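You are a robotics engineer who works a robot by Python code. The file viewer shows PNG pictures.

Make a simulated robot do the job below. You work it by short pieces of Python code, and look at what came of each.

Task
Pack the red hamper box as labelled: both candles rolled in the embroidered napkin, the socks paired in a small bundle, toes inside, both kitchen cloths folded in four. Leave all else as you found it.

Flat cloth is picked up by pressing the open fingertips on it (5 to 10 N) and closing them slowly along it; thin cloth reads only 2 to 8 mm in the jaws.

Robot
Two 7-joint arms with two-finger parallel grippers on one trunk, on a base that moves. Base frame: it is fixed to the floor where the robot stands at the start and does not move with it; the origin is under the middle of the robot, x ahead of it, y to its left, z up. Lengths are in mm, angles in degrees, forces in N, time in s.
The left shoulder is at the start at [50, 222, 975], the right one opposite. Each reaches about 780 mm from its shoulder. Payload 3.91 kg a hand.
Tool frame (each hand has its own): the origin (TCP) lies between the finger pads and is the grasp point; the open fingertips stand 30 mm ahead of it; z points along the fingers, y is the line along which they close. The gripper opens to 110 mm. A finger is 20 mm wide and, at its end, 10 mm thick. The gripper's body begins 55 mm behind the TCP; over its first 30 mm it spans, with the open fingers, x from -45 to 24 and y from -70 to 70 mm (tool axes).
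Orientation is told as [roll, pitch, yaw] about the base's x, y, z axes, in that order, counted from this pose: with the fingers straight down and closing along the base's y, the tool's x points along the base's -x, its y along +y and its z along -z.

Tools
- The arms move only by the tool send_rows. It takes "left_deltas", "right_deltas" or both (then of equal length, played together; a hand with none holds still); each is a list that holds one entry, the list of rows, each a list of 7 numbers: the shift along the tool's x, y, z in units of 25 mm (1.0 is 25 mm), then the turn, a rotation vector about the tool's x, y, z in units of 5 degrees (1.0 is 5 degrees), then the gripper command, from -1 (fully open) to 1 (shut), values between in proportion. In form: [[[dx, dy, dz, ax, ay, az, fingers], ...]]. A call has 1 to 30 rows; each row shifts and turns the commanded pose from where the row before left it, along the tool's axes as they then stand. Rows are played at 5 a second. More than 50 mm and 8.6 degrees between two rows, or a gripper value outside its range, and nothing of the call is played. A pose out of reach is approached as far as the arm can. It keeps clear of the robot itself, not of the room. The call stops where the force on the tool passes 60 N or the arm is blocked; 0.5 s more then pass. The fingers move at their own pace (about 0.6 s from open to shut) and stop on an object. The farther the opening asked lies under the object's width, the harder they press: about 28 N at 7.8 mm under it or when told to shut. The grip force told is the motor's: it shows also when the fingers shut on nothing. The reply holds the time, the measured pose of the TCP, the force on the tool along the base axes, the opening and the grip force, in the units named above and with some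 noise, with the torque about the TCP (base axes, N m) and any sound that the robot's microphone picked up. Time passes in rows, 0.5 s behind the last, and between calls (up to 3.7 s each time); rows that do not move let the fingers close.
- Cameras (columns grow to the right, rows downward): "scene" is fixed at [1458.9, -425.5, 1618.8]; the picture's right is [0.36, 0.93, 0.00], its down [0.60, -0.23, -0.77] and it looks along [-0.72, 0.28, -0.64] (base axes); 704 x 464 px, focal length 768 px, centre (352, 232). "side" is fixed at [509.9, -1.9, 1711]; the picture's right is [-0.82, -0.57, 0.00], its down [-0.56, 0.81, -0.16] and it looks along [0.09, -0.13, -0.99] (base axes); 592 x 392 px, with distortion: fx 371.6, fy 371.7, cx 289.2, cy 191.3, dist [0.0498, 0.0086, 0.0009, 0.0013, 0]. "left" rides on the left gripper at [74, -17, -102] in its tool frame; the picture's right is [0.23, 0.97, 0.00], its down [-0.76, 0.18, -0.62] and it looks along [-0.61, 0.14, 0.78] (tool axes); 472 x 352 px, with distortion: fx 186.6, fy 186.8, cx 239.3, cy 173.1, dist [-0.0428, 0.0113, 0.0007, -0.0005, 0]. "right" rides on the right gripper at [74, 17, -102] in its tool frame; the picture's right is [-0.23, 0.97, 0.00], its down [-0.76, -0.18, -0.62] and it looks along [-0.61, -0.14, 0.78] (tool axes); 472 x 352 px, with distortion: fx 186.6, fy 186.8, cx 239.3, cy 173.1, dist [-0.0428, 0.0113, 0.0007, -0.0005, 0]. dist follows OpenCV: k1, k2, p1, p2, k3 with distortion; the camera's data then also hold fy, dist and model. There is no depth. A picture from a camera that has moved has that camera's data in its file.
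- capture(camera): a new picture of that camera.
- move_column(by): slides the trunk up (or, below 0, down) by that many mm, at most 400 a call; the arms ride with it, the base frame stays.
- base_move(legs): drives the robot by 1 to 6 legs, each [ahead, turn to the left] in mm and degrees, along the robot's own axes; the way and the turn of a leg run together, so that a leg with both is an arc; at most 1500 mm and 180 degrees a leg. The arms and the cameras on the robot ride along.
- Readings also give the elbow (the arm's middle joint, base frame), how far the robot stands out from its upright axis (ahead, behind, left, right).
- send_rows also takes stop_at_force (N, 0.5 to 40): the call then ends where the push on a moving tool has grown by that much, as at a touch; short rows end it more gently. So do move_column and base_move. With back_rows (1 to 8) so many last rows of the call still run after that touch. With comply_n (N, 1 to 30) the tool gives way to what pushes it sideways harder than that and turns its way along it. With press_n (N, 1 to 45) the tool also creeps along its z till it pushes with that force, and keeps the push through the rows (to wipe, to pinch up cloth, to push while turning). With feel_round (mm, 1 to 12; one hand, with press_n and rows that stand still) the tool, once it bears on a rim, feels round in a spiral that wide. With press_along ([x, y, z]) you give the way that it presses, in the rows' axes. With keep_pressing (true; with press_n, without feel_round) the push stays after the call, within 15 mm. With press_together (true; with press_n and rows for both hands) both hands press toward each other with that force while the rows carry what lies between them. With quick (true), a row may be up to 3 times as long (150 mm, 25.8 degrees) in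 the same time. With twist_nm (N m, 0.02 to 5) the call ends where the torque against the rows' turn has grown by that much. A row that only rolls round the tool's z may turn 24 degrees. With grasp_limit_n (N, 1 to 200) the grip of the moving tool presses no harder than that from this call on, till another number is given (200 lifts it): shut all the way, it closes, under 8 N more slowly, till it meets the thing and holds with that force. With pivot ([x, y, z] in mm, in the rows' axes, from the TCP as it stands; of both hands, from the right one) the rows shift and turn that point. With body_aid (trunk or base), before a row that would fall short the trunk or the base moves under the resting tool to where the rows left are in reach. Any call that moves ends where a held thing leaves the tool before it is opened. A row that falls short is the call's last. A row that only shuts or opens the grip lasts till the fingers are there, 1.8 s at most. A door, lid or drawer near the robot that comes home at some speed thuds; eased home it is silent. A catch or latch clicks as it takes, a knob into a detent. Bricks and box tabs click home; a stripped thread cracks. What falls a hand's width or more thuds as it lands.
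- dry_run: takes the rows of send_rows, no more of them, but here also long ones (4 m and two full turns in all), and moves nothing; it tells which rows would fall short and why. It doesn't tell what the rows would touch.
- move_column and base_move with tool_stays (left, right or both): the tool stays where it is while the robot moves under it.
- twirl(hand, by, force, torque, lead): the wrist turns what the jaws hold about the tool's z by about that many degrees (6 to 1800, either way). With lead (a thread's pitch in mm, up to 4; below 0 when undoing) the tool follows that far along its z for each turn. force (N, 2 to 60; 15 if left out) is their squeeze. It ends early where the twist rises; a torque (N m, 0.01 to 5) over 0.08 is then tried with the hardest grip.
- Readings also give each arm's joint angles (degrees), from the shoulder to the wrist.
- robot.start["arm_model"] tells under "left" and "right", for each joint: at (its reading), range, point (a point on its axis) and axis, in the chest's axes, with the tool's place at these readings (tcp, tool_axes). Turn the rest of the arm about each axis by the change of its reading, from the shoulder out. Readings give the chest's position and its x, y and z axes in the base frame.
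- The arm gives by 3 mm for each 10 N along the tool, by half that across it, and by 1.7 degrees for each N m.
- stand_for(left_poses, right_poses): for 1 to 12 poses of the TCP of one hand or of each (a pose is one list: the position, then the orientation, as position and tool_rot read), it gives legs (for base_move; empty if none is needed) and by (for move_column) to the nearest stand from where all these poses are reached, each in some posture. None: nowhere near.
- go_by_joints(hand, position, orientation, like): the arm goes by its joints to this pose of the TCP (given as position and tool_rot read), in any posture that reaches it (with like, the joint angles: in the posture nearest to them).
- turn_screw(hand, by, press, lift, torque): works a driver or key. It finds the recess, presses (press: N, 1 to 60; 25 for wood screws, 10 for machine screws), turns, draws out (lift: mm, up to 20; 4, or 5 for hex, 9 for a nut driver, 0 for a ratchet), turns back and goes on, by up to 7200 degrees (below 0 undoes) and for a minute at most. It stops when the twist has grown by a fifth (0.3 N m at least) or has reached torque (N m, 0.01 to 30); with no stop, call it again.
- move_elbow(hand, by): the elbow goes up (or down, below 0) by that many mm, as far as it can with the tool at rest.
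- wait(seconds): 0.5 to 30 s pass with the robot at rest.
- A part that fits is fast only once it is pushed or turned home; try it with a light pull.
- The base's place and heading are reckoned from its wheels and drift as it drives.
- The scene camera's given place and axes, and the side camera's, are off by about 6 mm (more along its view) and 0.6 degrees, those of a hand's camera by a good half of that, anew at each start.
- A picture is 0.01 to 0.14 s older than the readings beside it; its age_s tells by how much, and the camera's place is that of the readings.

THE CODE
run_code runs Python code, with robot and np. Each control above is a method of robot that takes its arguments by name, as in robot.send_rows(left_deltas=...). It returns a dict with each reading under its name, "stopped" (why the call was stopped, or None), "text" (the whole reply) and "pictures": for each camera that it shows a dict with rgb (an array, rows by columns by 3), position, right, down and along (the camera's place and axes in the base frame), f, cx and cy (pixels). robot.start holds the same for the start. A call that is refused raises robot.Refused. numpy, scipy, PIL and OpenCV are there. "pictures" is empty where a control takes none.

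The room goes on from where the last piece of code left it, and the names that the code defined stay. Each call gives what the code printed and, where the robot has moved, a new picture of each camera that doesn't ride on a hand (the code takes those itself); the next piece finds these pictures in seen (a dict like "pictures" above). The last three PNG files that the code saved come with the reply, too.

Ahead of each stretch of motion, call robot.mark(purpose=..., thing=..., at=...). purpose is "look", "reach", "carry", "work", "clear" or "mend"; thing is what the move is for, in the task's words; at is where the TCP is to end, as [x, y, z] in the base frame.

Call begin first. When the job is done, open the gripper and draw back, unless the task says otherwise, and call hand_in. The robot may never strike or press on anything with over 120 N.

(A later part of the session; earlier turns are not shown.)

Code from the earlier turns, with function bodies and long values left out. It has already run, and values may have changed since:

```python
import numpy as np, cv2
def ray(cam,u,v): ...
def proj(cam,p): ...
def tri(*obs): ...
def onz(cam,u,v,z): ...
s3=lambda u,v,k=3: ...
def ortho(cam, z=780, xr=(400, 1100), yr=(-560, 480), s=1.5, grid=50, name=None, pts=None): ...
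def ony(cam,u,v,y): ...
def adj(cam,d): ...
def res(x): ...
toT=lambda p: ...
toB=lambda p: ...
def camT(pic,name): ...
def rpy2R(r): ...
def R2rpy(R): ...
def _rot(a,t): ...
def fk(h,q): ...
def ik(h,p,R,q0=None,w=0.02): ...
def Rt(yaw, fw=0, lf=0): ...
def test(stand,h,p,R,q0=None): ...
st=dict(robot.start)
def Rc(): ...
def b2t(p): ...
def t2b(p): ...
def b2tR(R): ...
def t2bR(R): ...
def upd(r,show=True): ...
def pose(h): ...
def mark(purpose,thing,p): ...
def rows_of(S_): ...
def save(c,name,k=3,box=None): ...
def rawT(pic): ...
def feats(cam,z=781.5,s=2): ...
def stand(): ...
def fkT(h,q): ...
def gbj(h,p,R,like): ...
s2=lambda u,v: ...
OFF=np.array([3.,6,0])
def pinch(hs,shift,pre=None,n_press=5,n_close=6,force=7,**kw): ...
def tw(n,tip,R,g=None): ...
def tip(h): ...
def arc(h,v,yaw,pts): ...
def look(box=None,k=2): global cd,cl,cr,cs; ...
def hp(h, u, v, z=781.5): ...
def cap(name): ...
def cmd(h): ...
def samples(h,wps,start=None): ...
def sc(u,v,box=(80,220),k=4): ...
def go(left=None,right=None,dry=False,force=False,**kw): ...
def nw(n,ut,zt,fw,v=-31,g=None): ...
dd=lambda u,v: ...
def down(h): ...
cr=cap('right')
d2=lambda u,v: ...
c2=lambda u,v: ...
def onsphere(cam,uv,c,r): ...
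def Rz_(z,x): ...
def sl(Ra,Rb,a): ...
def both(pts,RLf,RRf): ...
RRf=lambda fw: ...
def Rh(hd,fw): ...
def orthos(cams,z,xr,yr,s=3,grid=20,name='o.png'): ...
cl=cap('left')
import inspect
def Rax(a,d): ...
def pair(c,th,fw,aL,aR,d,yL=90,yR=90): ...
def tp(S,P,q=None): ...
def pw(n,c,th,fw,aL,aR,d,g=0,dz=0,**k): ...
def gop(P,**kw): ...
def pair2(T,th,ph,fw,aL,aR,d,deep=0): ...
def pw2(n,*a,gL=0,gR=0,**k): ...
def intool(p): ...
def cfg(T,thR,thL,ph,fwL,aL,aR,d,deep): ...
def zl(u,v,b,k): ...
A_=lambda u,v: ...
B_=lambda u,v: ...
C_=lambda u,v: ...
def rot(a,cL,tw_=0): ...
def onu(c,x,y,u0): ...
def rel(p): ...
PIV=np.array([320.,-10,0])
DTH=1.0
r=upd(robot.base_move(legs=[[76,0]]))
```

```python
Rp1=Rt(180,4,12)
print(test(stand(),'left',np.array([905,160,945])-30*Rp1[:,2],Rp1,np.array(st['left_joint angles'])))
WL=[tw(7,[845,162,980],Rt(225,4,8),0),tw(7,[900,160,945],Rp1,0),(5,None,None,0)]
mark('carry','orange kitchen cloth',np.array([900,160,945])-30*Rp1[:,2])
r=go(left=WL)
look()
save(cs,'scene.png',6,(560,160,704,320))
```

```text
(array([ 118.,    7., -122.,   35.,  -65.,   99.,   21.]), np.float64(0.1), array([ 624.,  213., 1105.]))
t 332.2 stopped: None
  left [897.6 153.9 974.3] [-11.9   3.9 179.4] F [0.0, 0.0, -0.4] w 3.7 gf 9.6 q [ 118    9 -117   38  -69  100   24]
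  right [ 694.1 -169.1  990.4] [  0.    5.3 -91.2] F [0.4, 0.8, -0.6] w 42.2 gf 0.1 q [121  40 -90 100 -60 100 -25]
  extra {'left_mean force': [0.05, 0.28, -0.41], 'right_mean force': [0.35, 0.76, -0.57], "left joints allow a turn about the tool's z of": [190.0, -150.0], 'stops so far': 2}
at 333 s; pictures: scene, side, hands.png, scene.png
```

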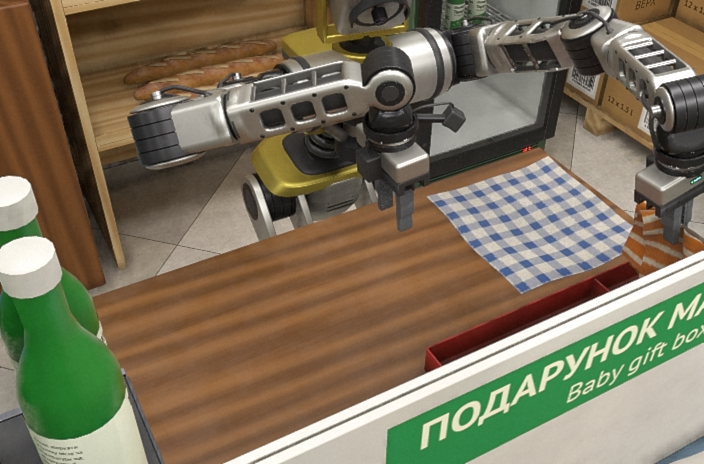

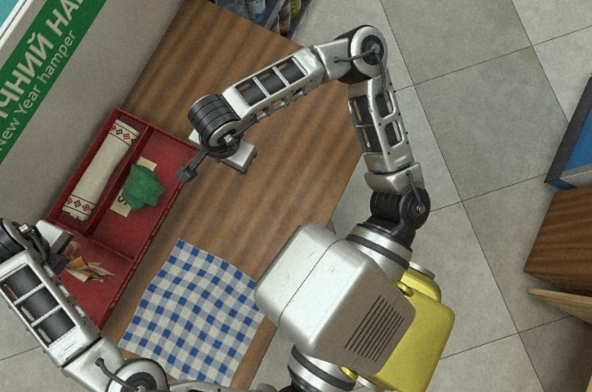

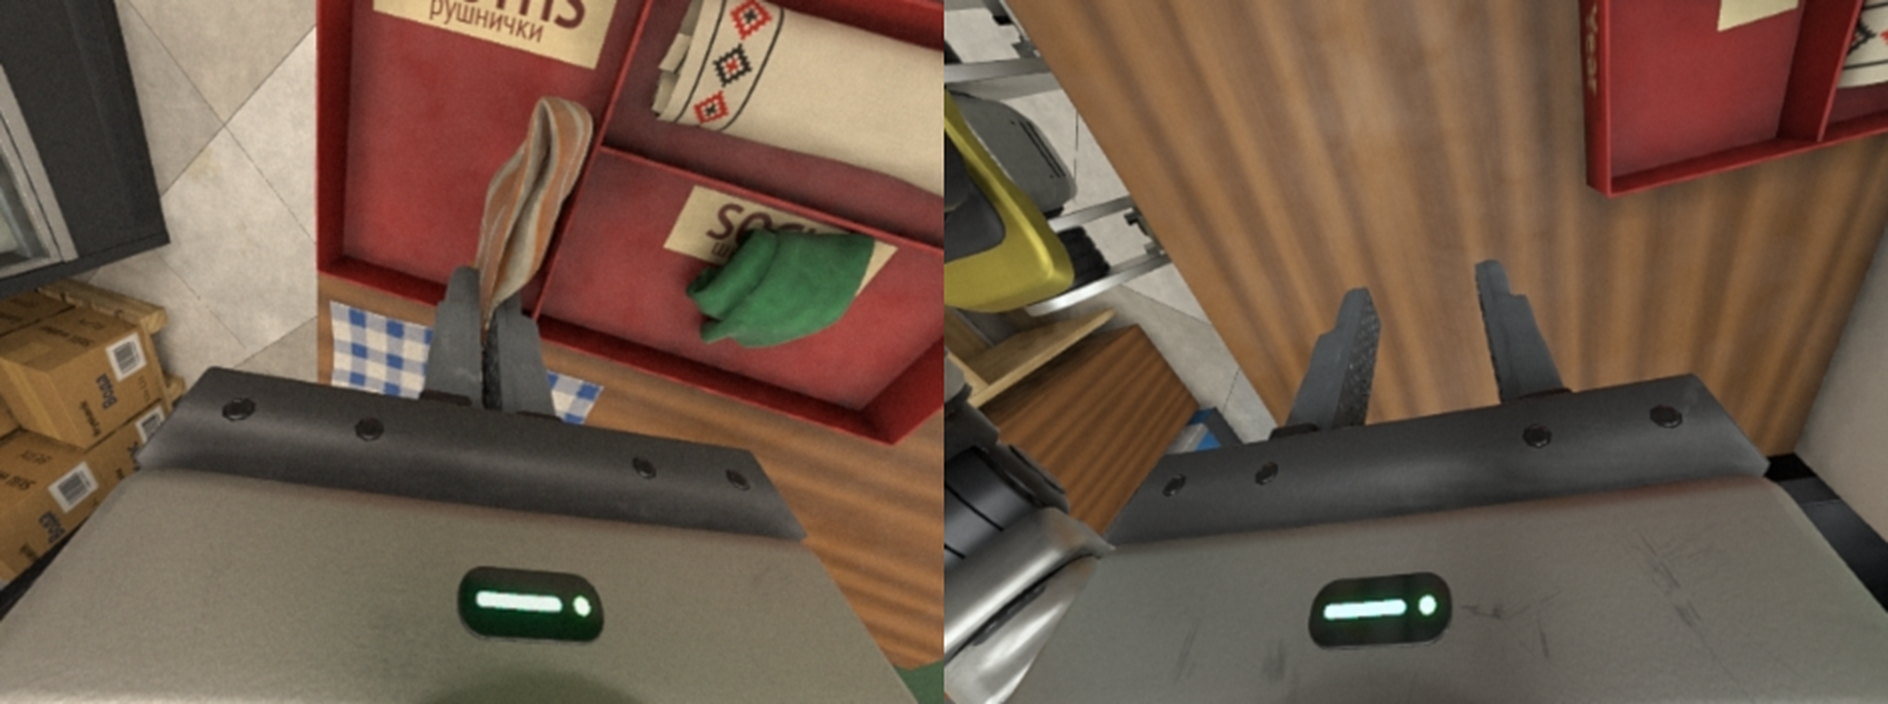

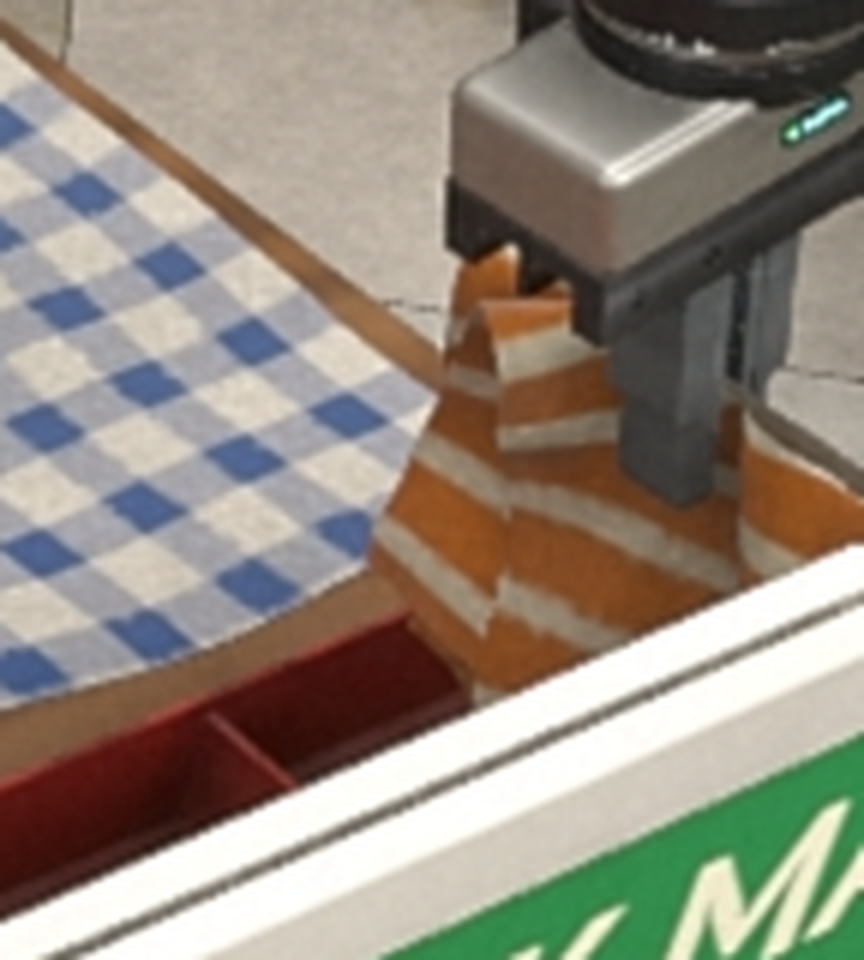

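```python
look()
save(cd,'side.png',9,(30,210,140,320))
save(cl,'a.png',5,(200,20,460,200))
for n,px in [('near low corner',(621,252))]:
    for z in (835,845,855): print(n,z,onz(cs,*px,z).round())
for z in (840,850,860):print('closed low',z,onz(cl,285,52,z).round())
```

```text
near low corner 835 [803. 182. 835.]
near low corner 845 [811. 172. 845.]
near low corner 855 [818. 162. 855.]
closed low 840 [972. 145. 840.]
closed low 850 [972. 145. 850.]
closed low 860 [971. 145. 860.]
at 333 s; pictures: hands.png, side.png, a.png
```

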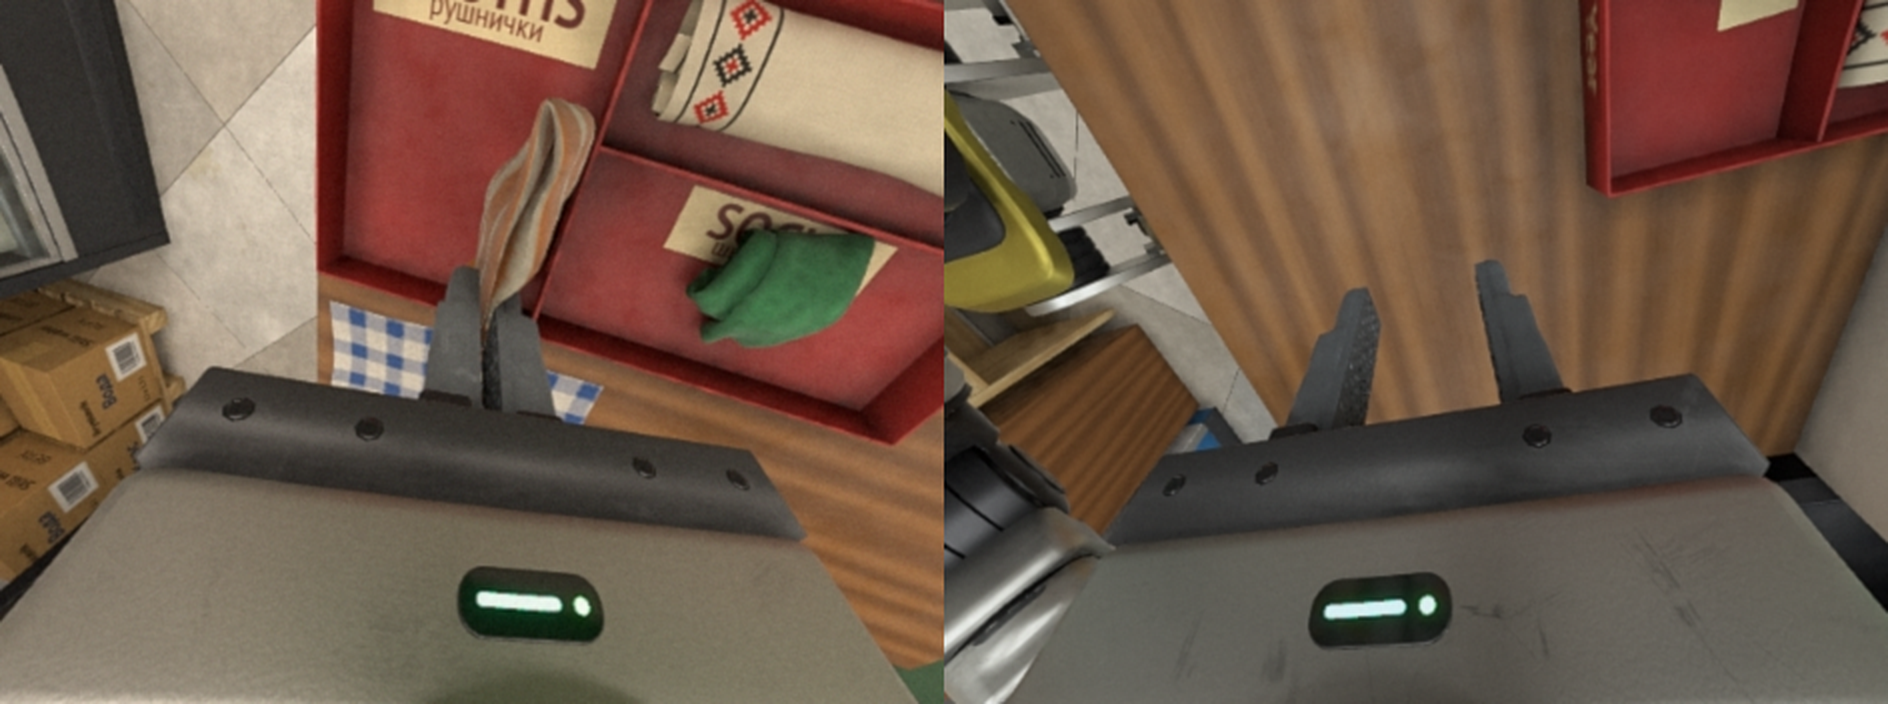

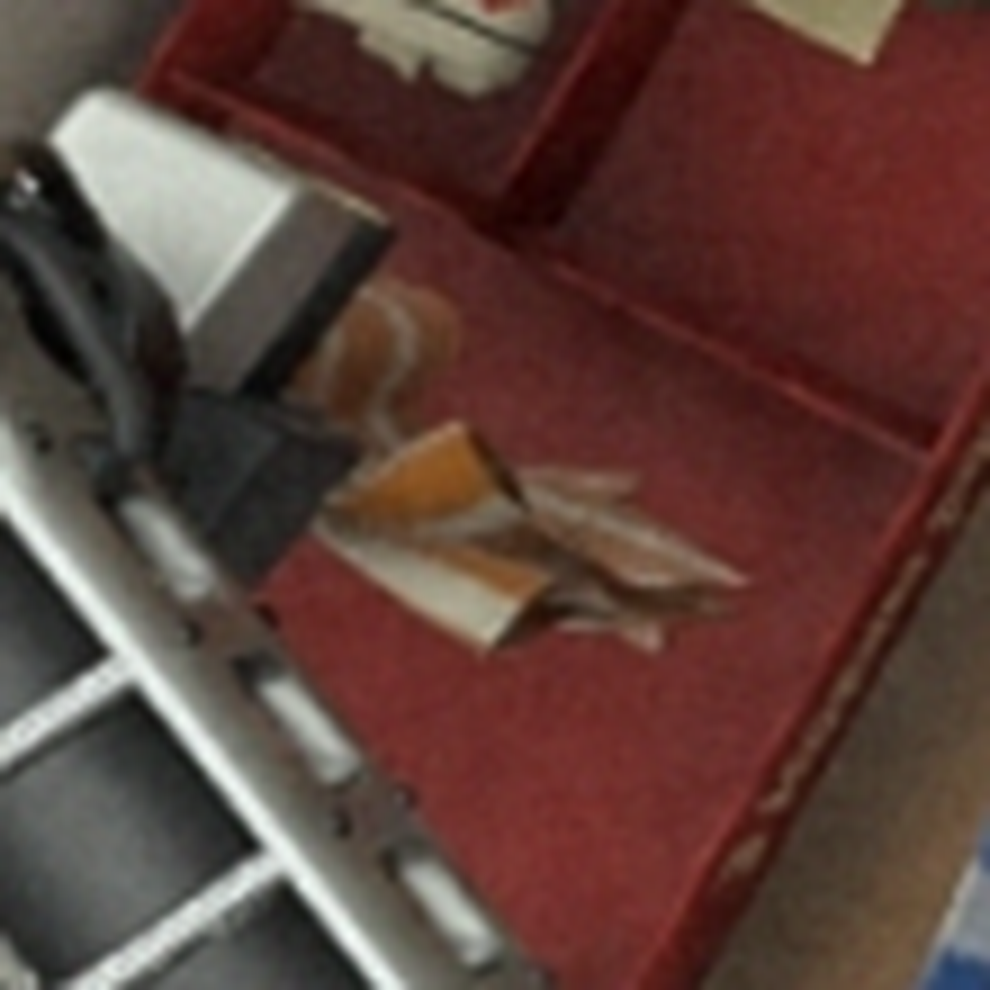

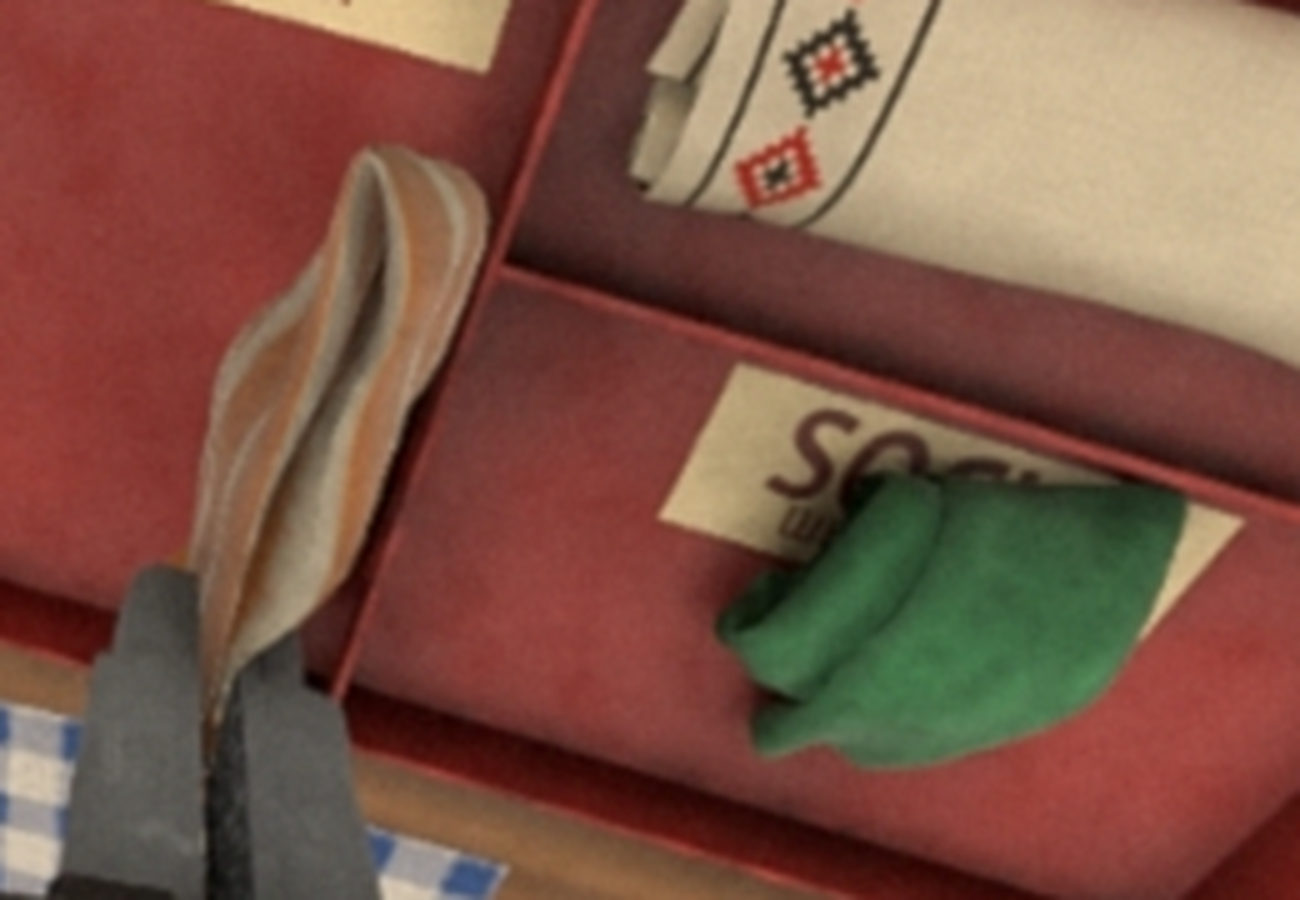

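```python
print(tri((cd,112.8,274.4),(cs,621,252)))
for px in [(112.8,274.4),(103,281.5),(100.5,263.5),(111,277.5),(81,245)]:
    print(px,onz(cd,*px,850).round())
for px in [(84,282),(81,257),(88,267),(90,275)]:
    print('top',px,onz(cd,*px,975).round())
print(tip('left'))
q0=np.array(st['left_joint angles'])
for p_,R_ in [([925,150,920],Rt(180,7,10)),([925,150,885],Rt(180,7,8)),([922,200,830],Rt(180,4,-10)),([920,243,800],Rt(180,2,-28))]:
    print(test(stand(),'left',np.array(p_)-30*R_[:,2],R_,q0))
```

```text
(array([826.78745005, 153.08330559, 866.06515643]), [2.2, 2.2])
(112.8, 274.4) [834. 159. 850.]
(103, 281.5) [845. 182. 850.]
(100.5, 263.5) [871. 151. 850.]
(111, 277.5) [834. 167. 850.]
(81, 245) [932. 135. 850.]
top (84, 282) [827. 162. 975.]
top (81, 257) [857. 125. 975.]
top (88, 267) [836. 135. 975.]
top (90, 275) [824. 146. 975.]
[899.70529888 160.05340677 945.01270907]
(array([ 114.,    7., -117.,   34.,  -70.,   95.,   22.]), np.float64(0.0), array([ 632.,  213., 1087.]))
(array([ 112.,   11., -116.,   41.,  -70.,   90.,   26.]), np.float64(0.0), array([ 634.,  234., 1077.]))
(array([ 105.,   26., -111.,   45.,  -62.,   83.,   17.]), np.float64(0.0), array([ 626.,  307., 1040.]))
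(array([  95.,   30., -102.,   30.,  -51.,   87.,   -0.]), np.float64(0.0), array([624., 328., 995.]))
at 333 s; pictures: none, as the robot has not moved
```

```python
WL=[tw(3,[921,155,935],Rt(180,6,11),0),tw(3,[923,150,910],Rt(180,6,10),0),tw(2,[923,141,896],Rt(180,6,9),0),
    tw(3,[923,165,878],Rt(180,5,6),0),tw(3,[923,192,853],Rt(180,5,0),0),tw(4,[923,220,823],Rt(180,4,-14),0),tw(4,[923,240,799],Rt(180,3,-27),0),(1,None,None,0)]
mark('carry','orange kitchen cloth',WL[-2][1])
r=go(left=WL)
look()
save(cd,'side.png',7,(0,200,140,340))
```

```text
t 337.4 stopped: None
  left [922.2 254.2 826.1] [  27.     2.8 -178.8] F [1.0, -0.4, 1.9] w 3.7 gf 10.2 q [  96   30 -104   32  -51   85    1]
  right [ 694.1 -169.1  990.4] [  0.    5.3 -91.2] F [0.3, 1.1, -2.2] w 42.2 gf 0.1 q [121  40 -90 100 -60 100 -25]
  extra {"left joints allow a turn about the tool's z of": [170.0, -180.0], 'stops so far': 2}
at 337 s; pictures: scene, side, hands.png, side.png
```

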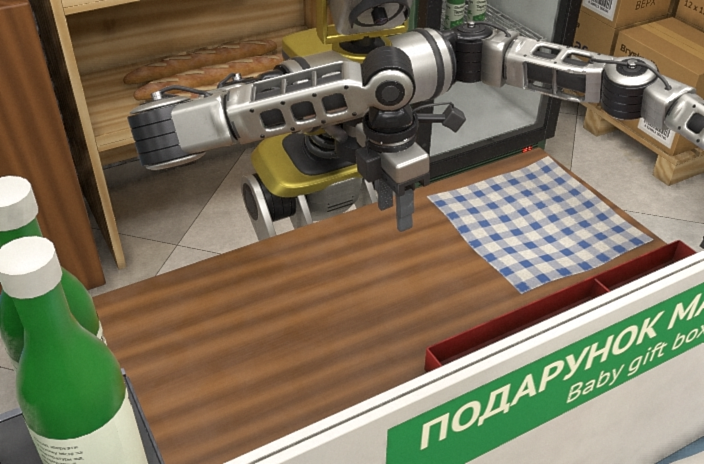

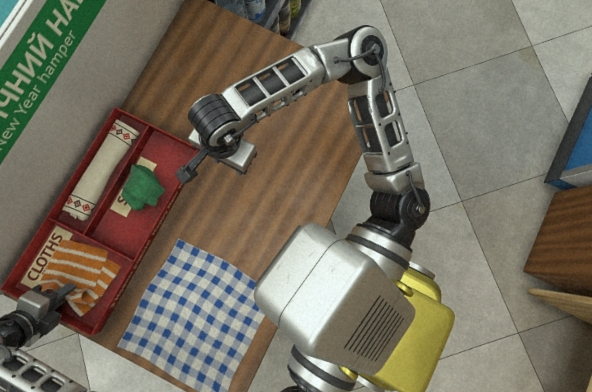

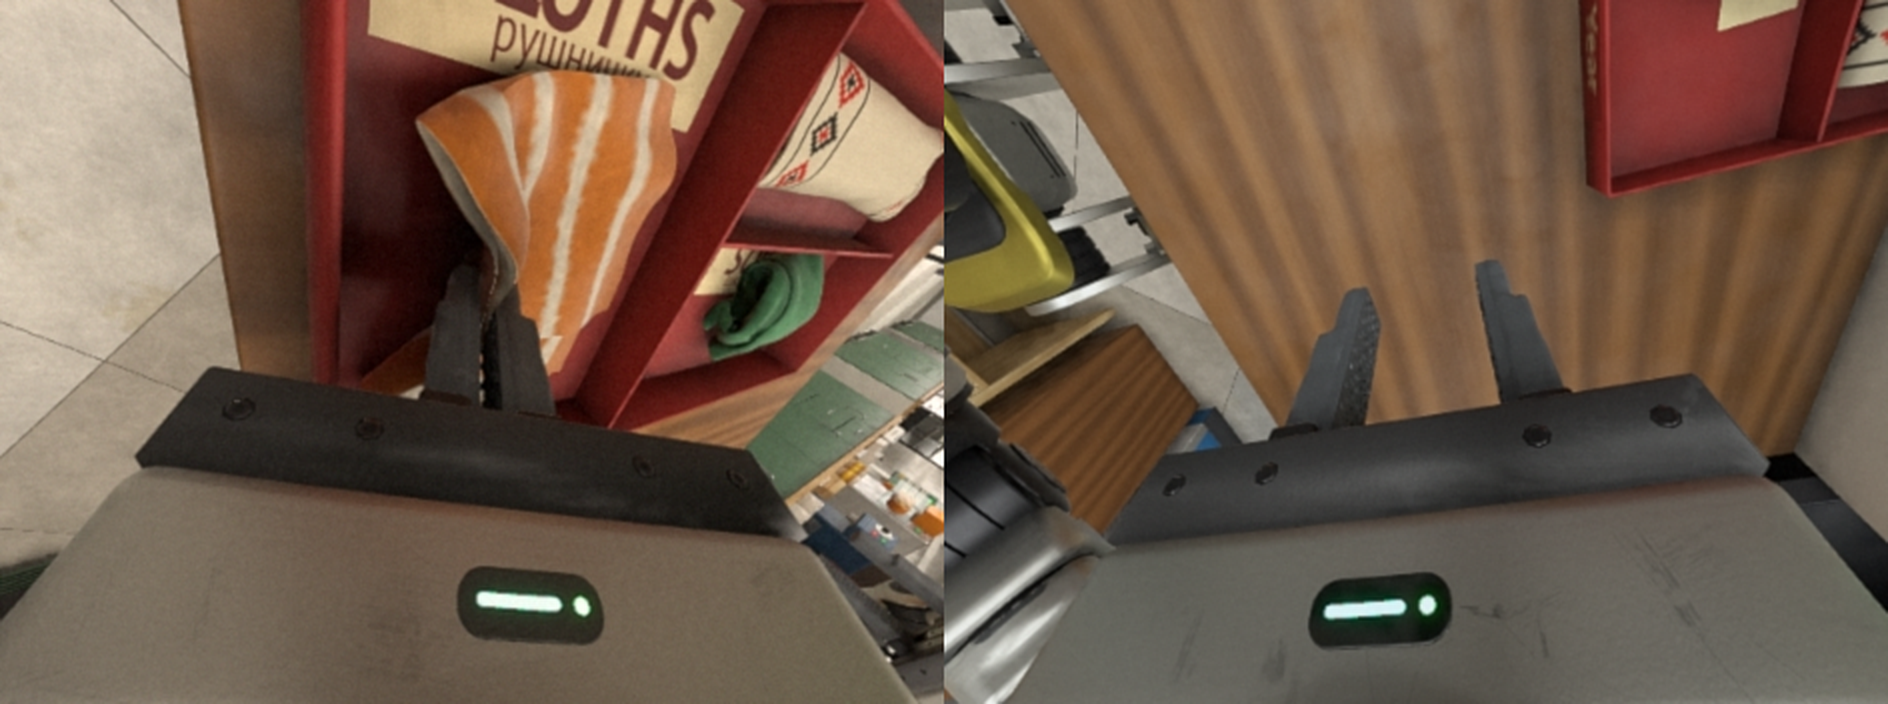

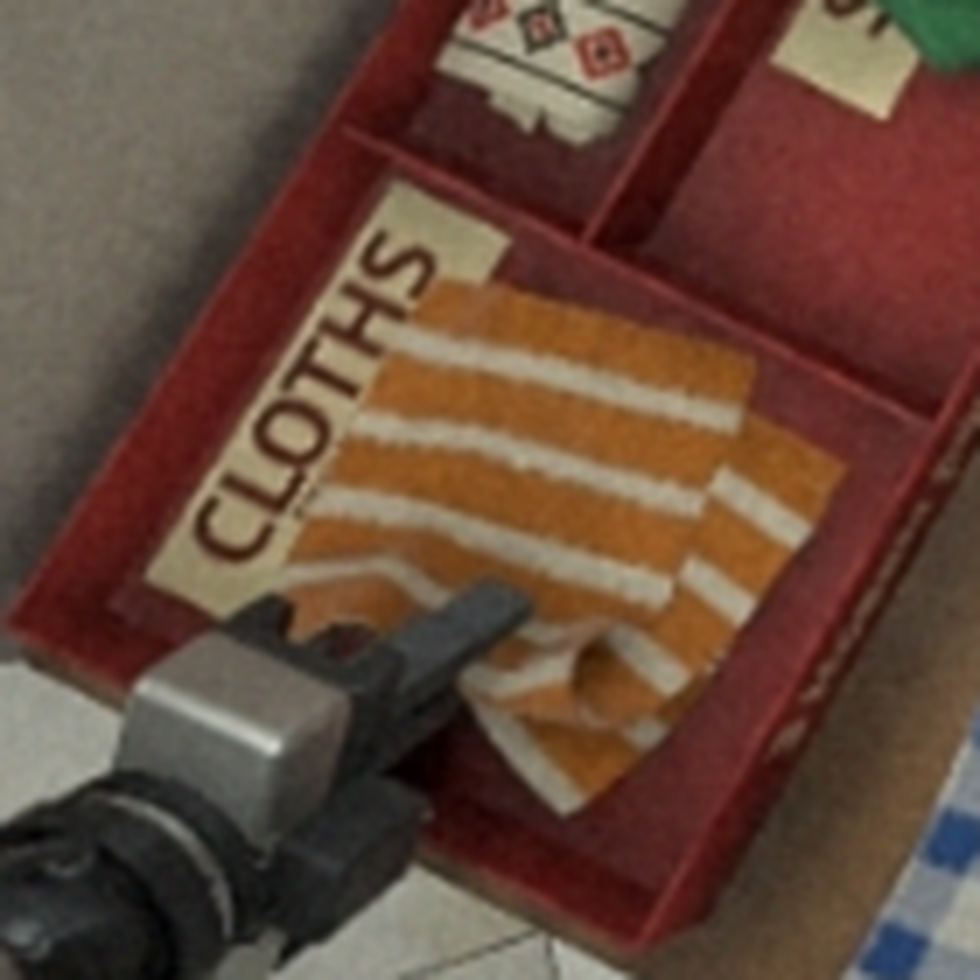

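```python
Rq=Rt(180,3,-27)
WL=[tw(2,[923,240,799],Rq,22),(1,None,None,22),tw(4,[920,264,842],Rq,24),tw(4,[890,262,905],Rt(185,3,-12),44),(2,None,None,44)]
mark('clear','orange kitchen cloth',WL[-2][1])
r=go(left=WL)
look()
orthos([cl,cd],792,(800,1060),(100,310),s=4,grid=20,name='o1.png')
```

```text
t 340.4 stopped: None
  left [888.5 267.8 934. ] [  12.1    2.1 -174.3] F [0.0, 0.0, 0.0] w 44.0 gf 0.1 q [ 114   34 -110   48  -61   93   19]
  right [ 694.1 -169.1  990.4] [  0.    5.3 -91.2] F [0.3, 1.9, -1.3] w 42.2 gf 0.0 q [121  40 -90 100 -60 100 -25]
  extra {'left_mean force': [0.27, -0.13, -0.36], 'right_mean force': [0.38, 1.92, -1.3], "left joints allow a turn about the tool's z of": [190.0, -160.0], 'stops so far': 2}
at 340 s; pictures: scene, side, hands.png, o1.png
```

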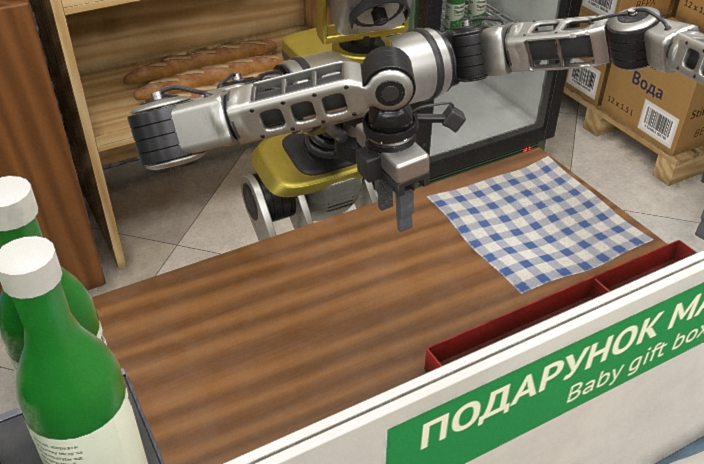

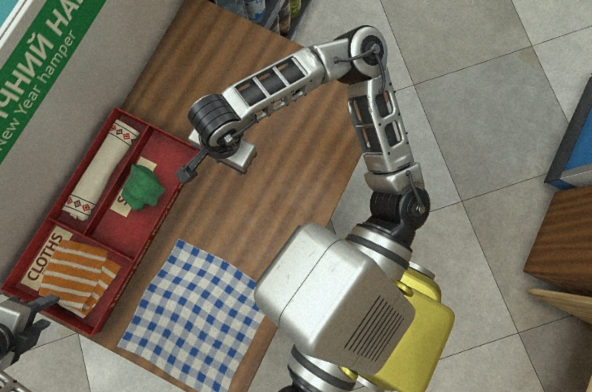

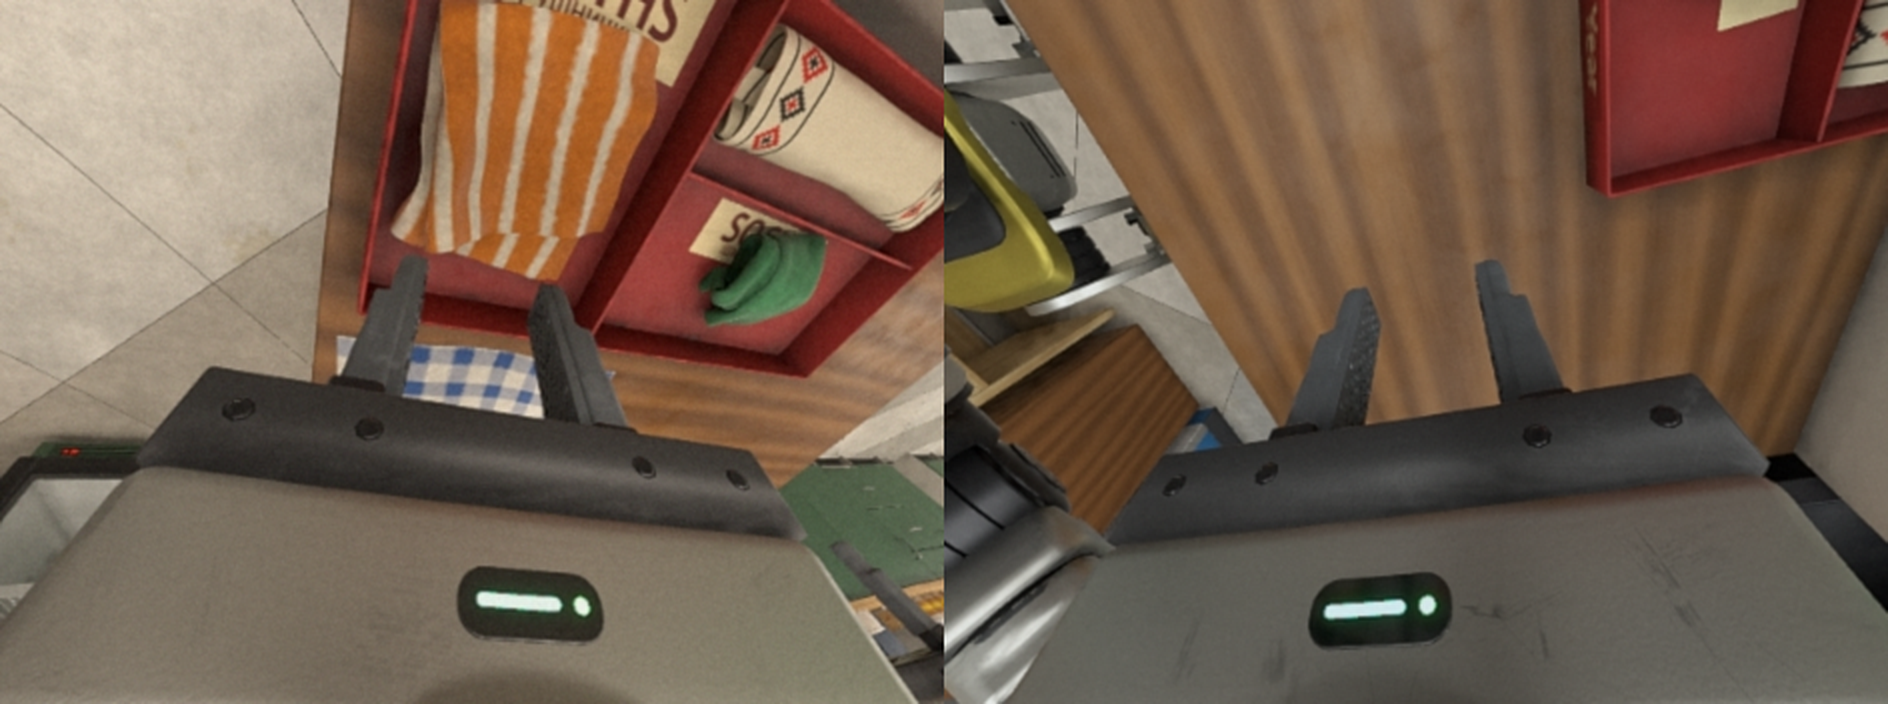

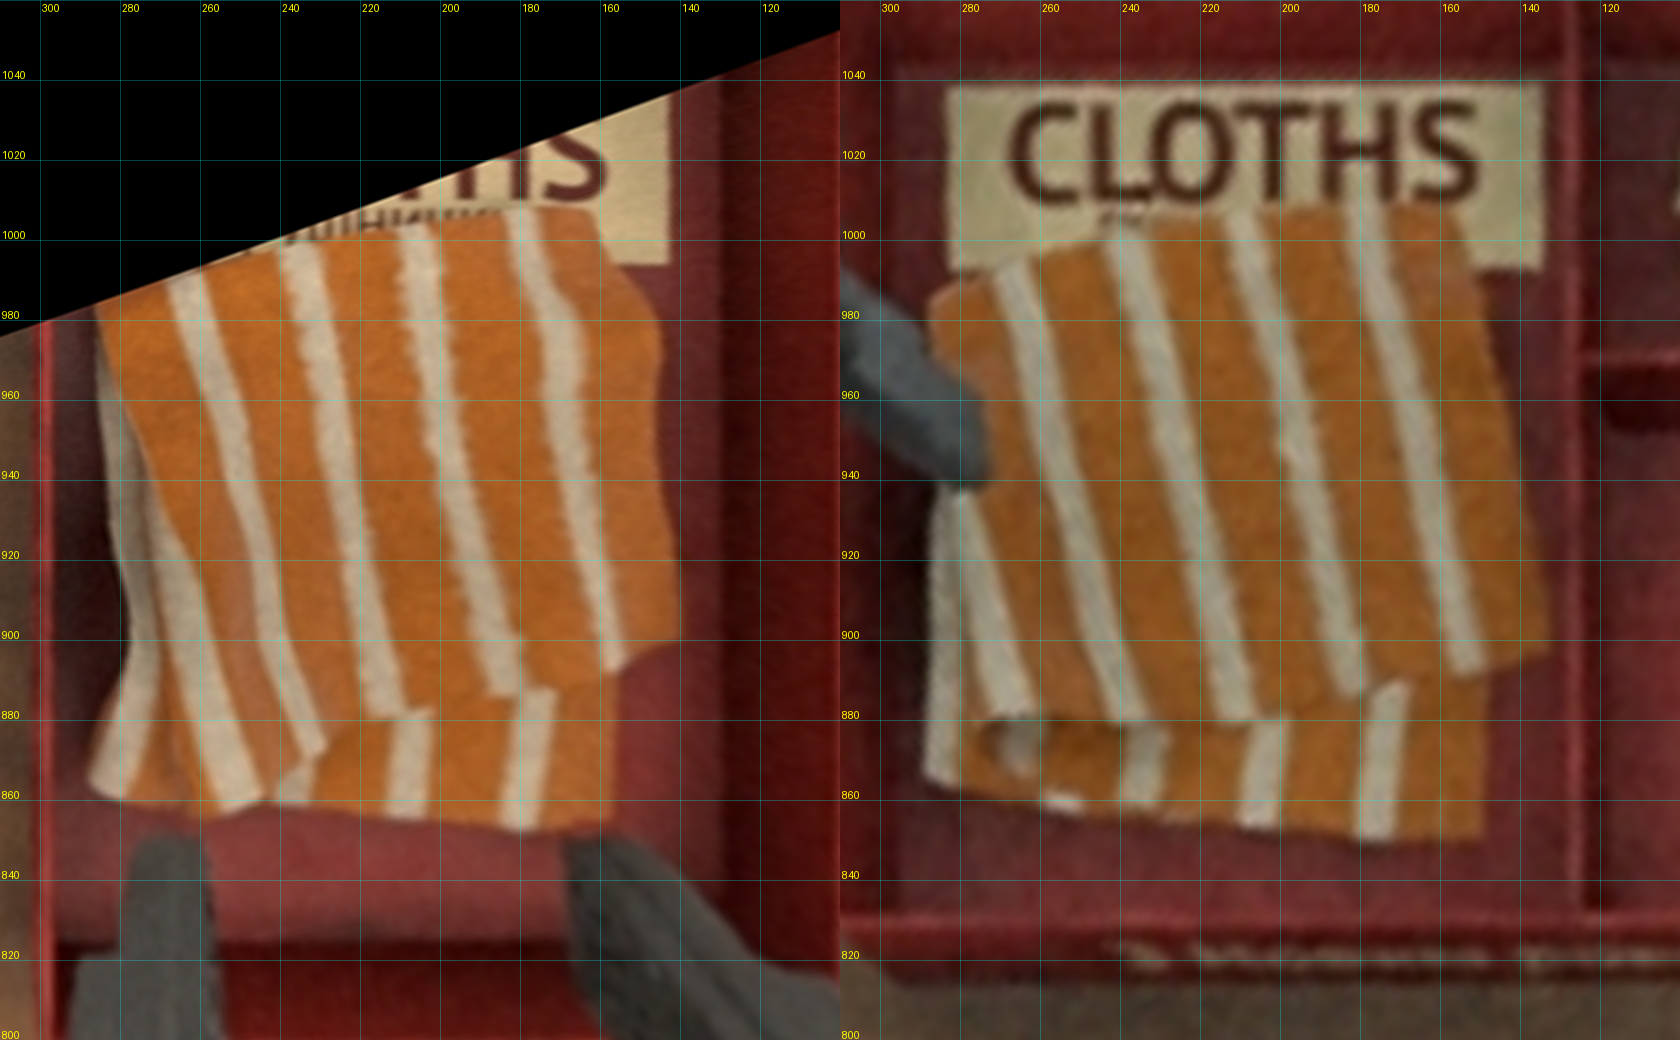

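```python
Rs=Rt(185,12,0)
def low(p,R,half=10):  # tip centre such that the low (near) edge is at p
    x=R[:,0]*(1 if R[2,0]>0 else -1)
    return np.array(p,float)+half*x
WL=[tw(4,low([950,205,840],Rs),Rs,0),tw(3,low([956,176,800],Rs),Rs,0),tw(2,low([955,176,789.3],Rs),Rs,0),tw(6,low([923,190,787.8],Rs),Rs,0),tw(2,low([918,193,806],Rs),Rs,0),tw(4,[890,235,885],Rt(190,6,-4),30),(1,None,None,30)]
mark('work','orange kitchen cloth',WL[3][1])
r=go(left=WL)
look()
orthos([cl,cd],788,(800,1060),(100,310),s=4,grid=20,name='o1.png')
```

```text
t 345.2 stopped: None
  left [886.2 236.9 914.6] [   5.     5.  -169.7] F [0.9, -0.4, 0.4] w 30.1 gf 0.1 q [ 116   33 -115   59  -65   86   32]
  right [ 694.1 -169.1  990.4] [  0.    5.3 -91.2] F [0.4, 1.5, -1.0] w 42.2 gf 0.1 q [121  40 -90 100 -60 100 -25]
  extra {"left joints allow a turn about the tool's z of": [200.0, -150.0], 'stops so far': 2}
at 345 s; pictures: scene, side, hands.png, o1.png
```

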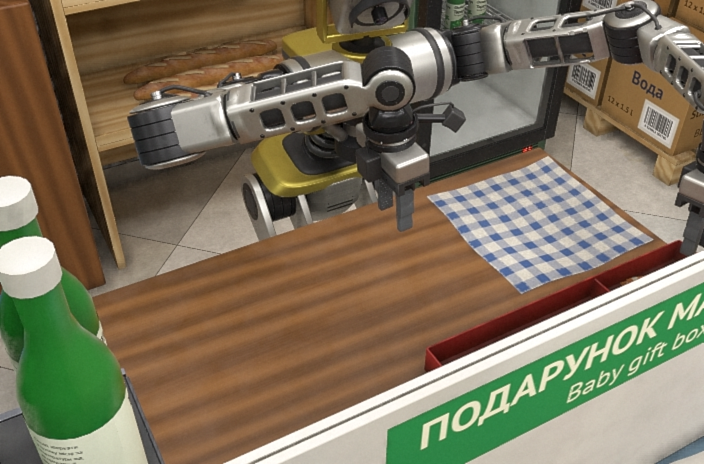

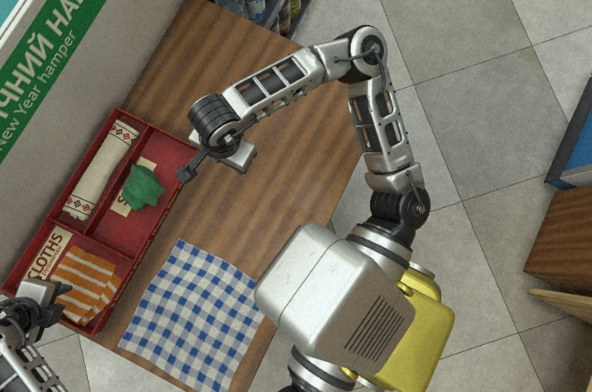

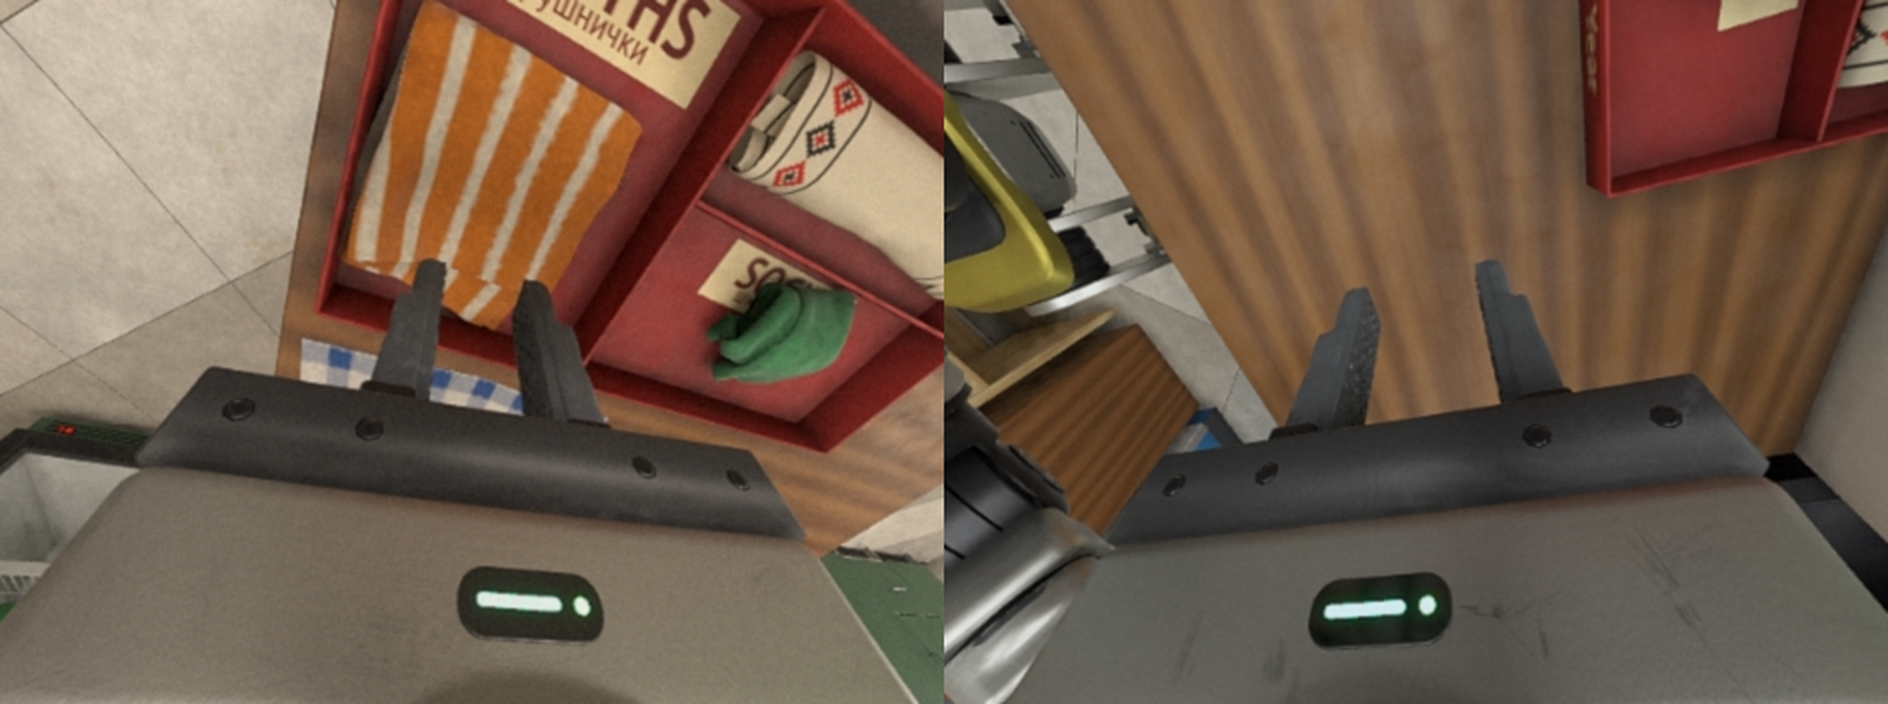

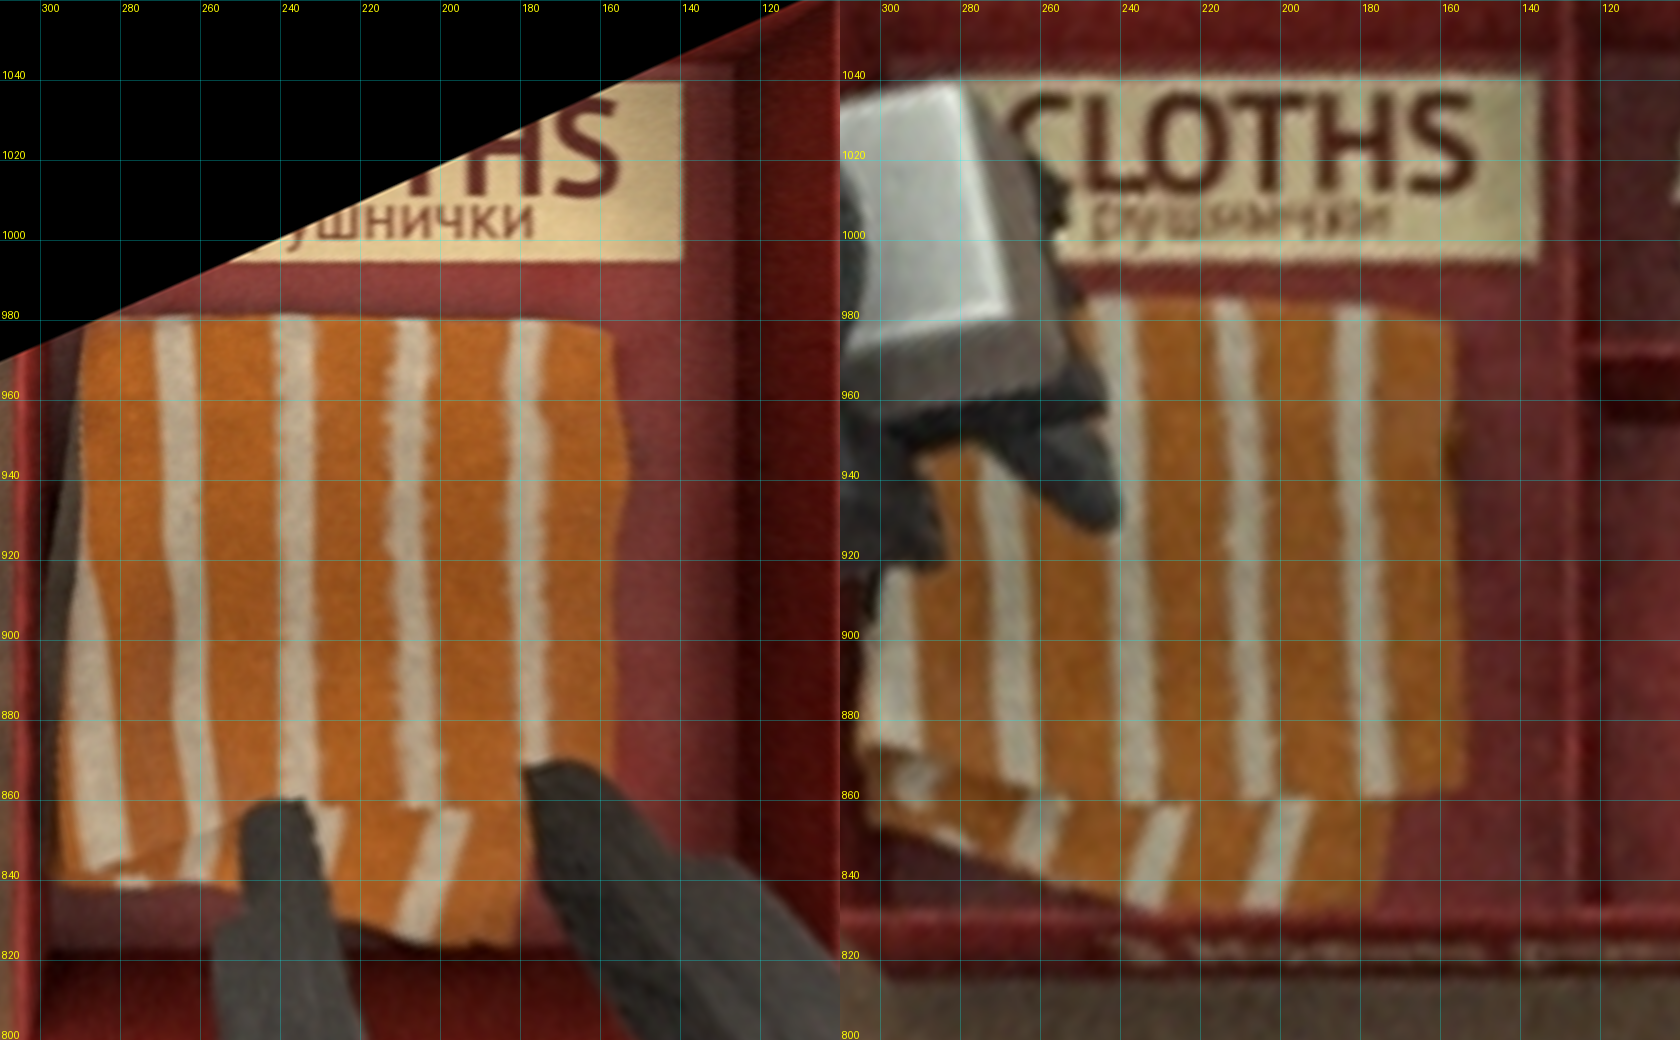

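```python
Rs=Rt(268,0,22)
WL=[tw(6,[892,195,860],Rt(232,0,8),34),tw(6,low([892,159,815],Rs),Rs,34),tw(2,low([892,159,797],Rs),Rs,34),(1,None,None,34)]
mark('mend','orange kitchen cloth',WL[-2][1])
r=go(left=WL)
look()
orthos([cl],786,(810,990),(110,230),s=6,grid=10,name='o1.png')
print(tip('left'),low([892,159,797],Rs))
```

```text
t 348.4 stopped: None
  left [892.3 156.8 828.7] [ -1.   21.8 -92.2] F [0.6, 1.2, -1.2] w 33.0 gf 0.0 q [ 107    9 -125   49  -74   91  122]
  right [ 694.1 -169.1  990.4] [  0.    5.3 -91.2] F [-0.4, 1.3, -1.2] w 42.2 gf 0.0 q [121  40 -90 100 -60 100 -25]
  extra {"left joints allow a turn about the tool's z of": [290.0, -50.0], 'stops so far': 2}
[892.24991787 167.96816024 800.84966758] [892.34899497 168.26619039 800.74378393]
at 348 s; pictures: scene, side, hands.png, o1.png
```

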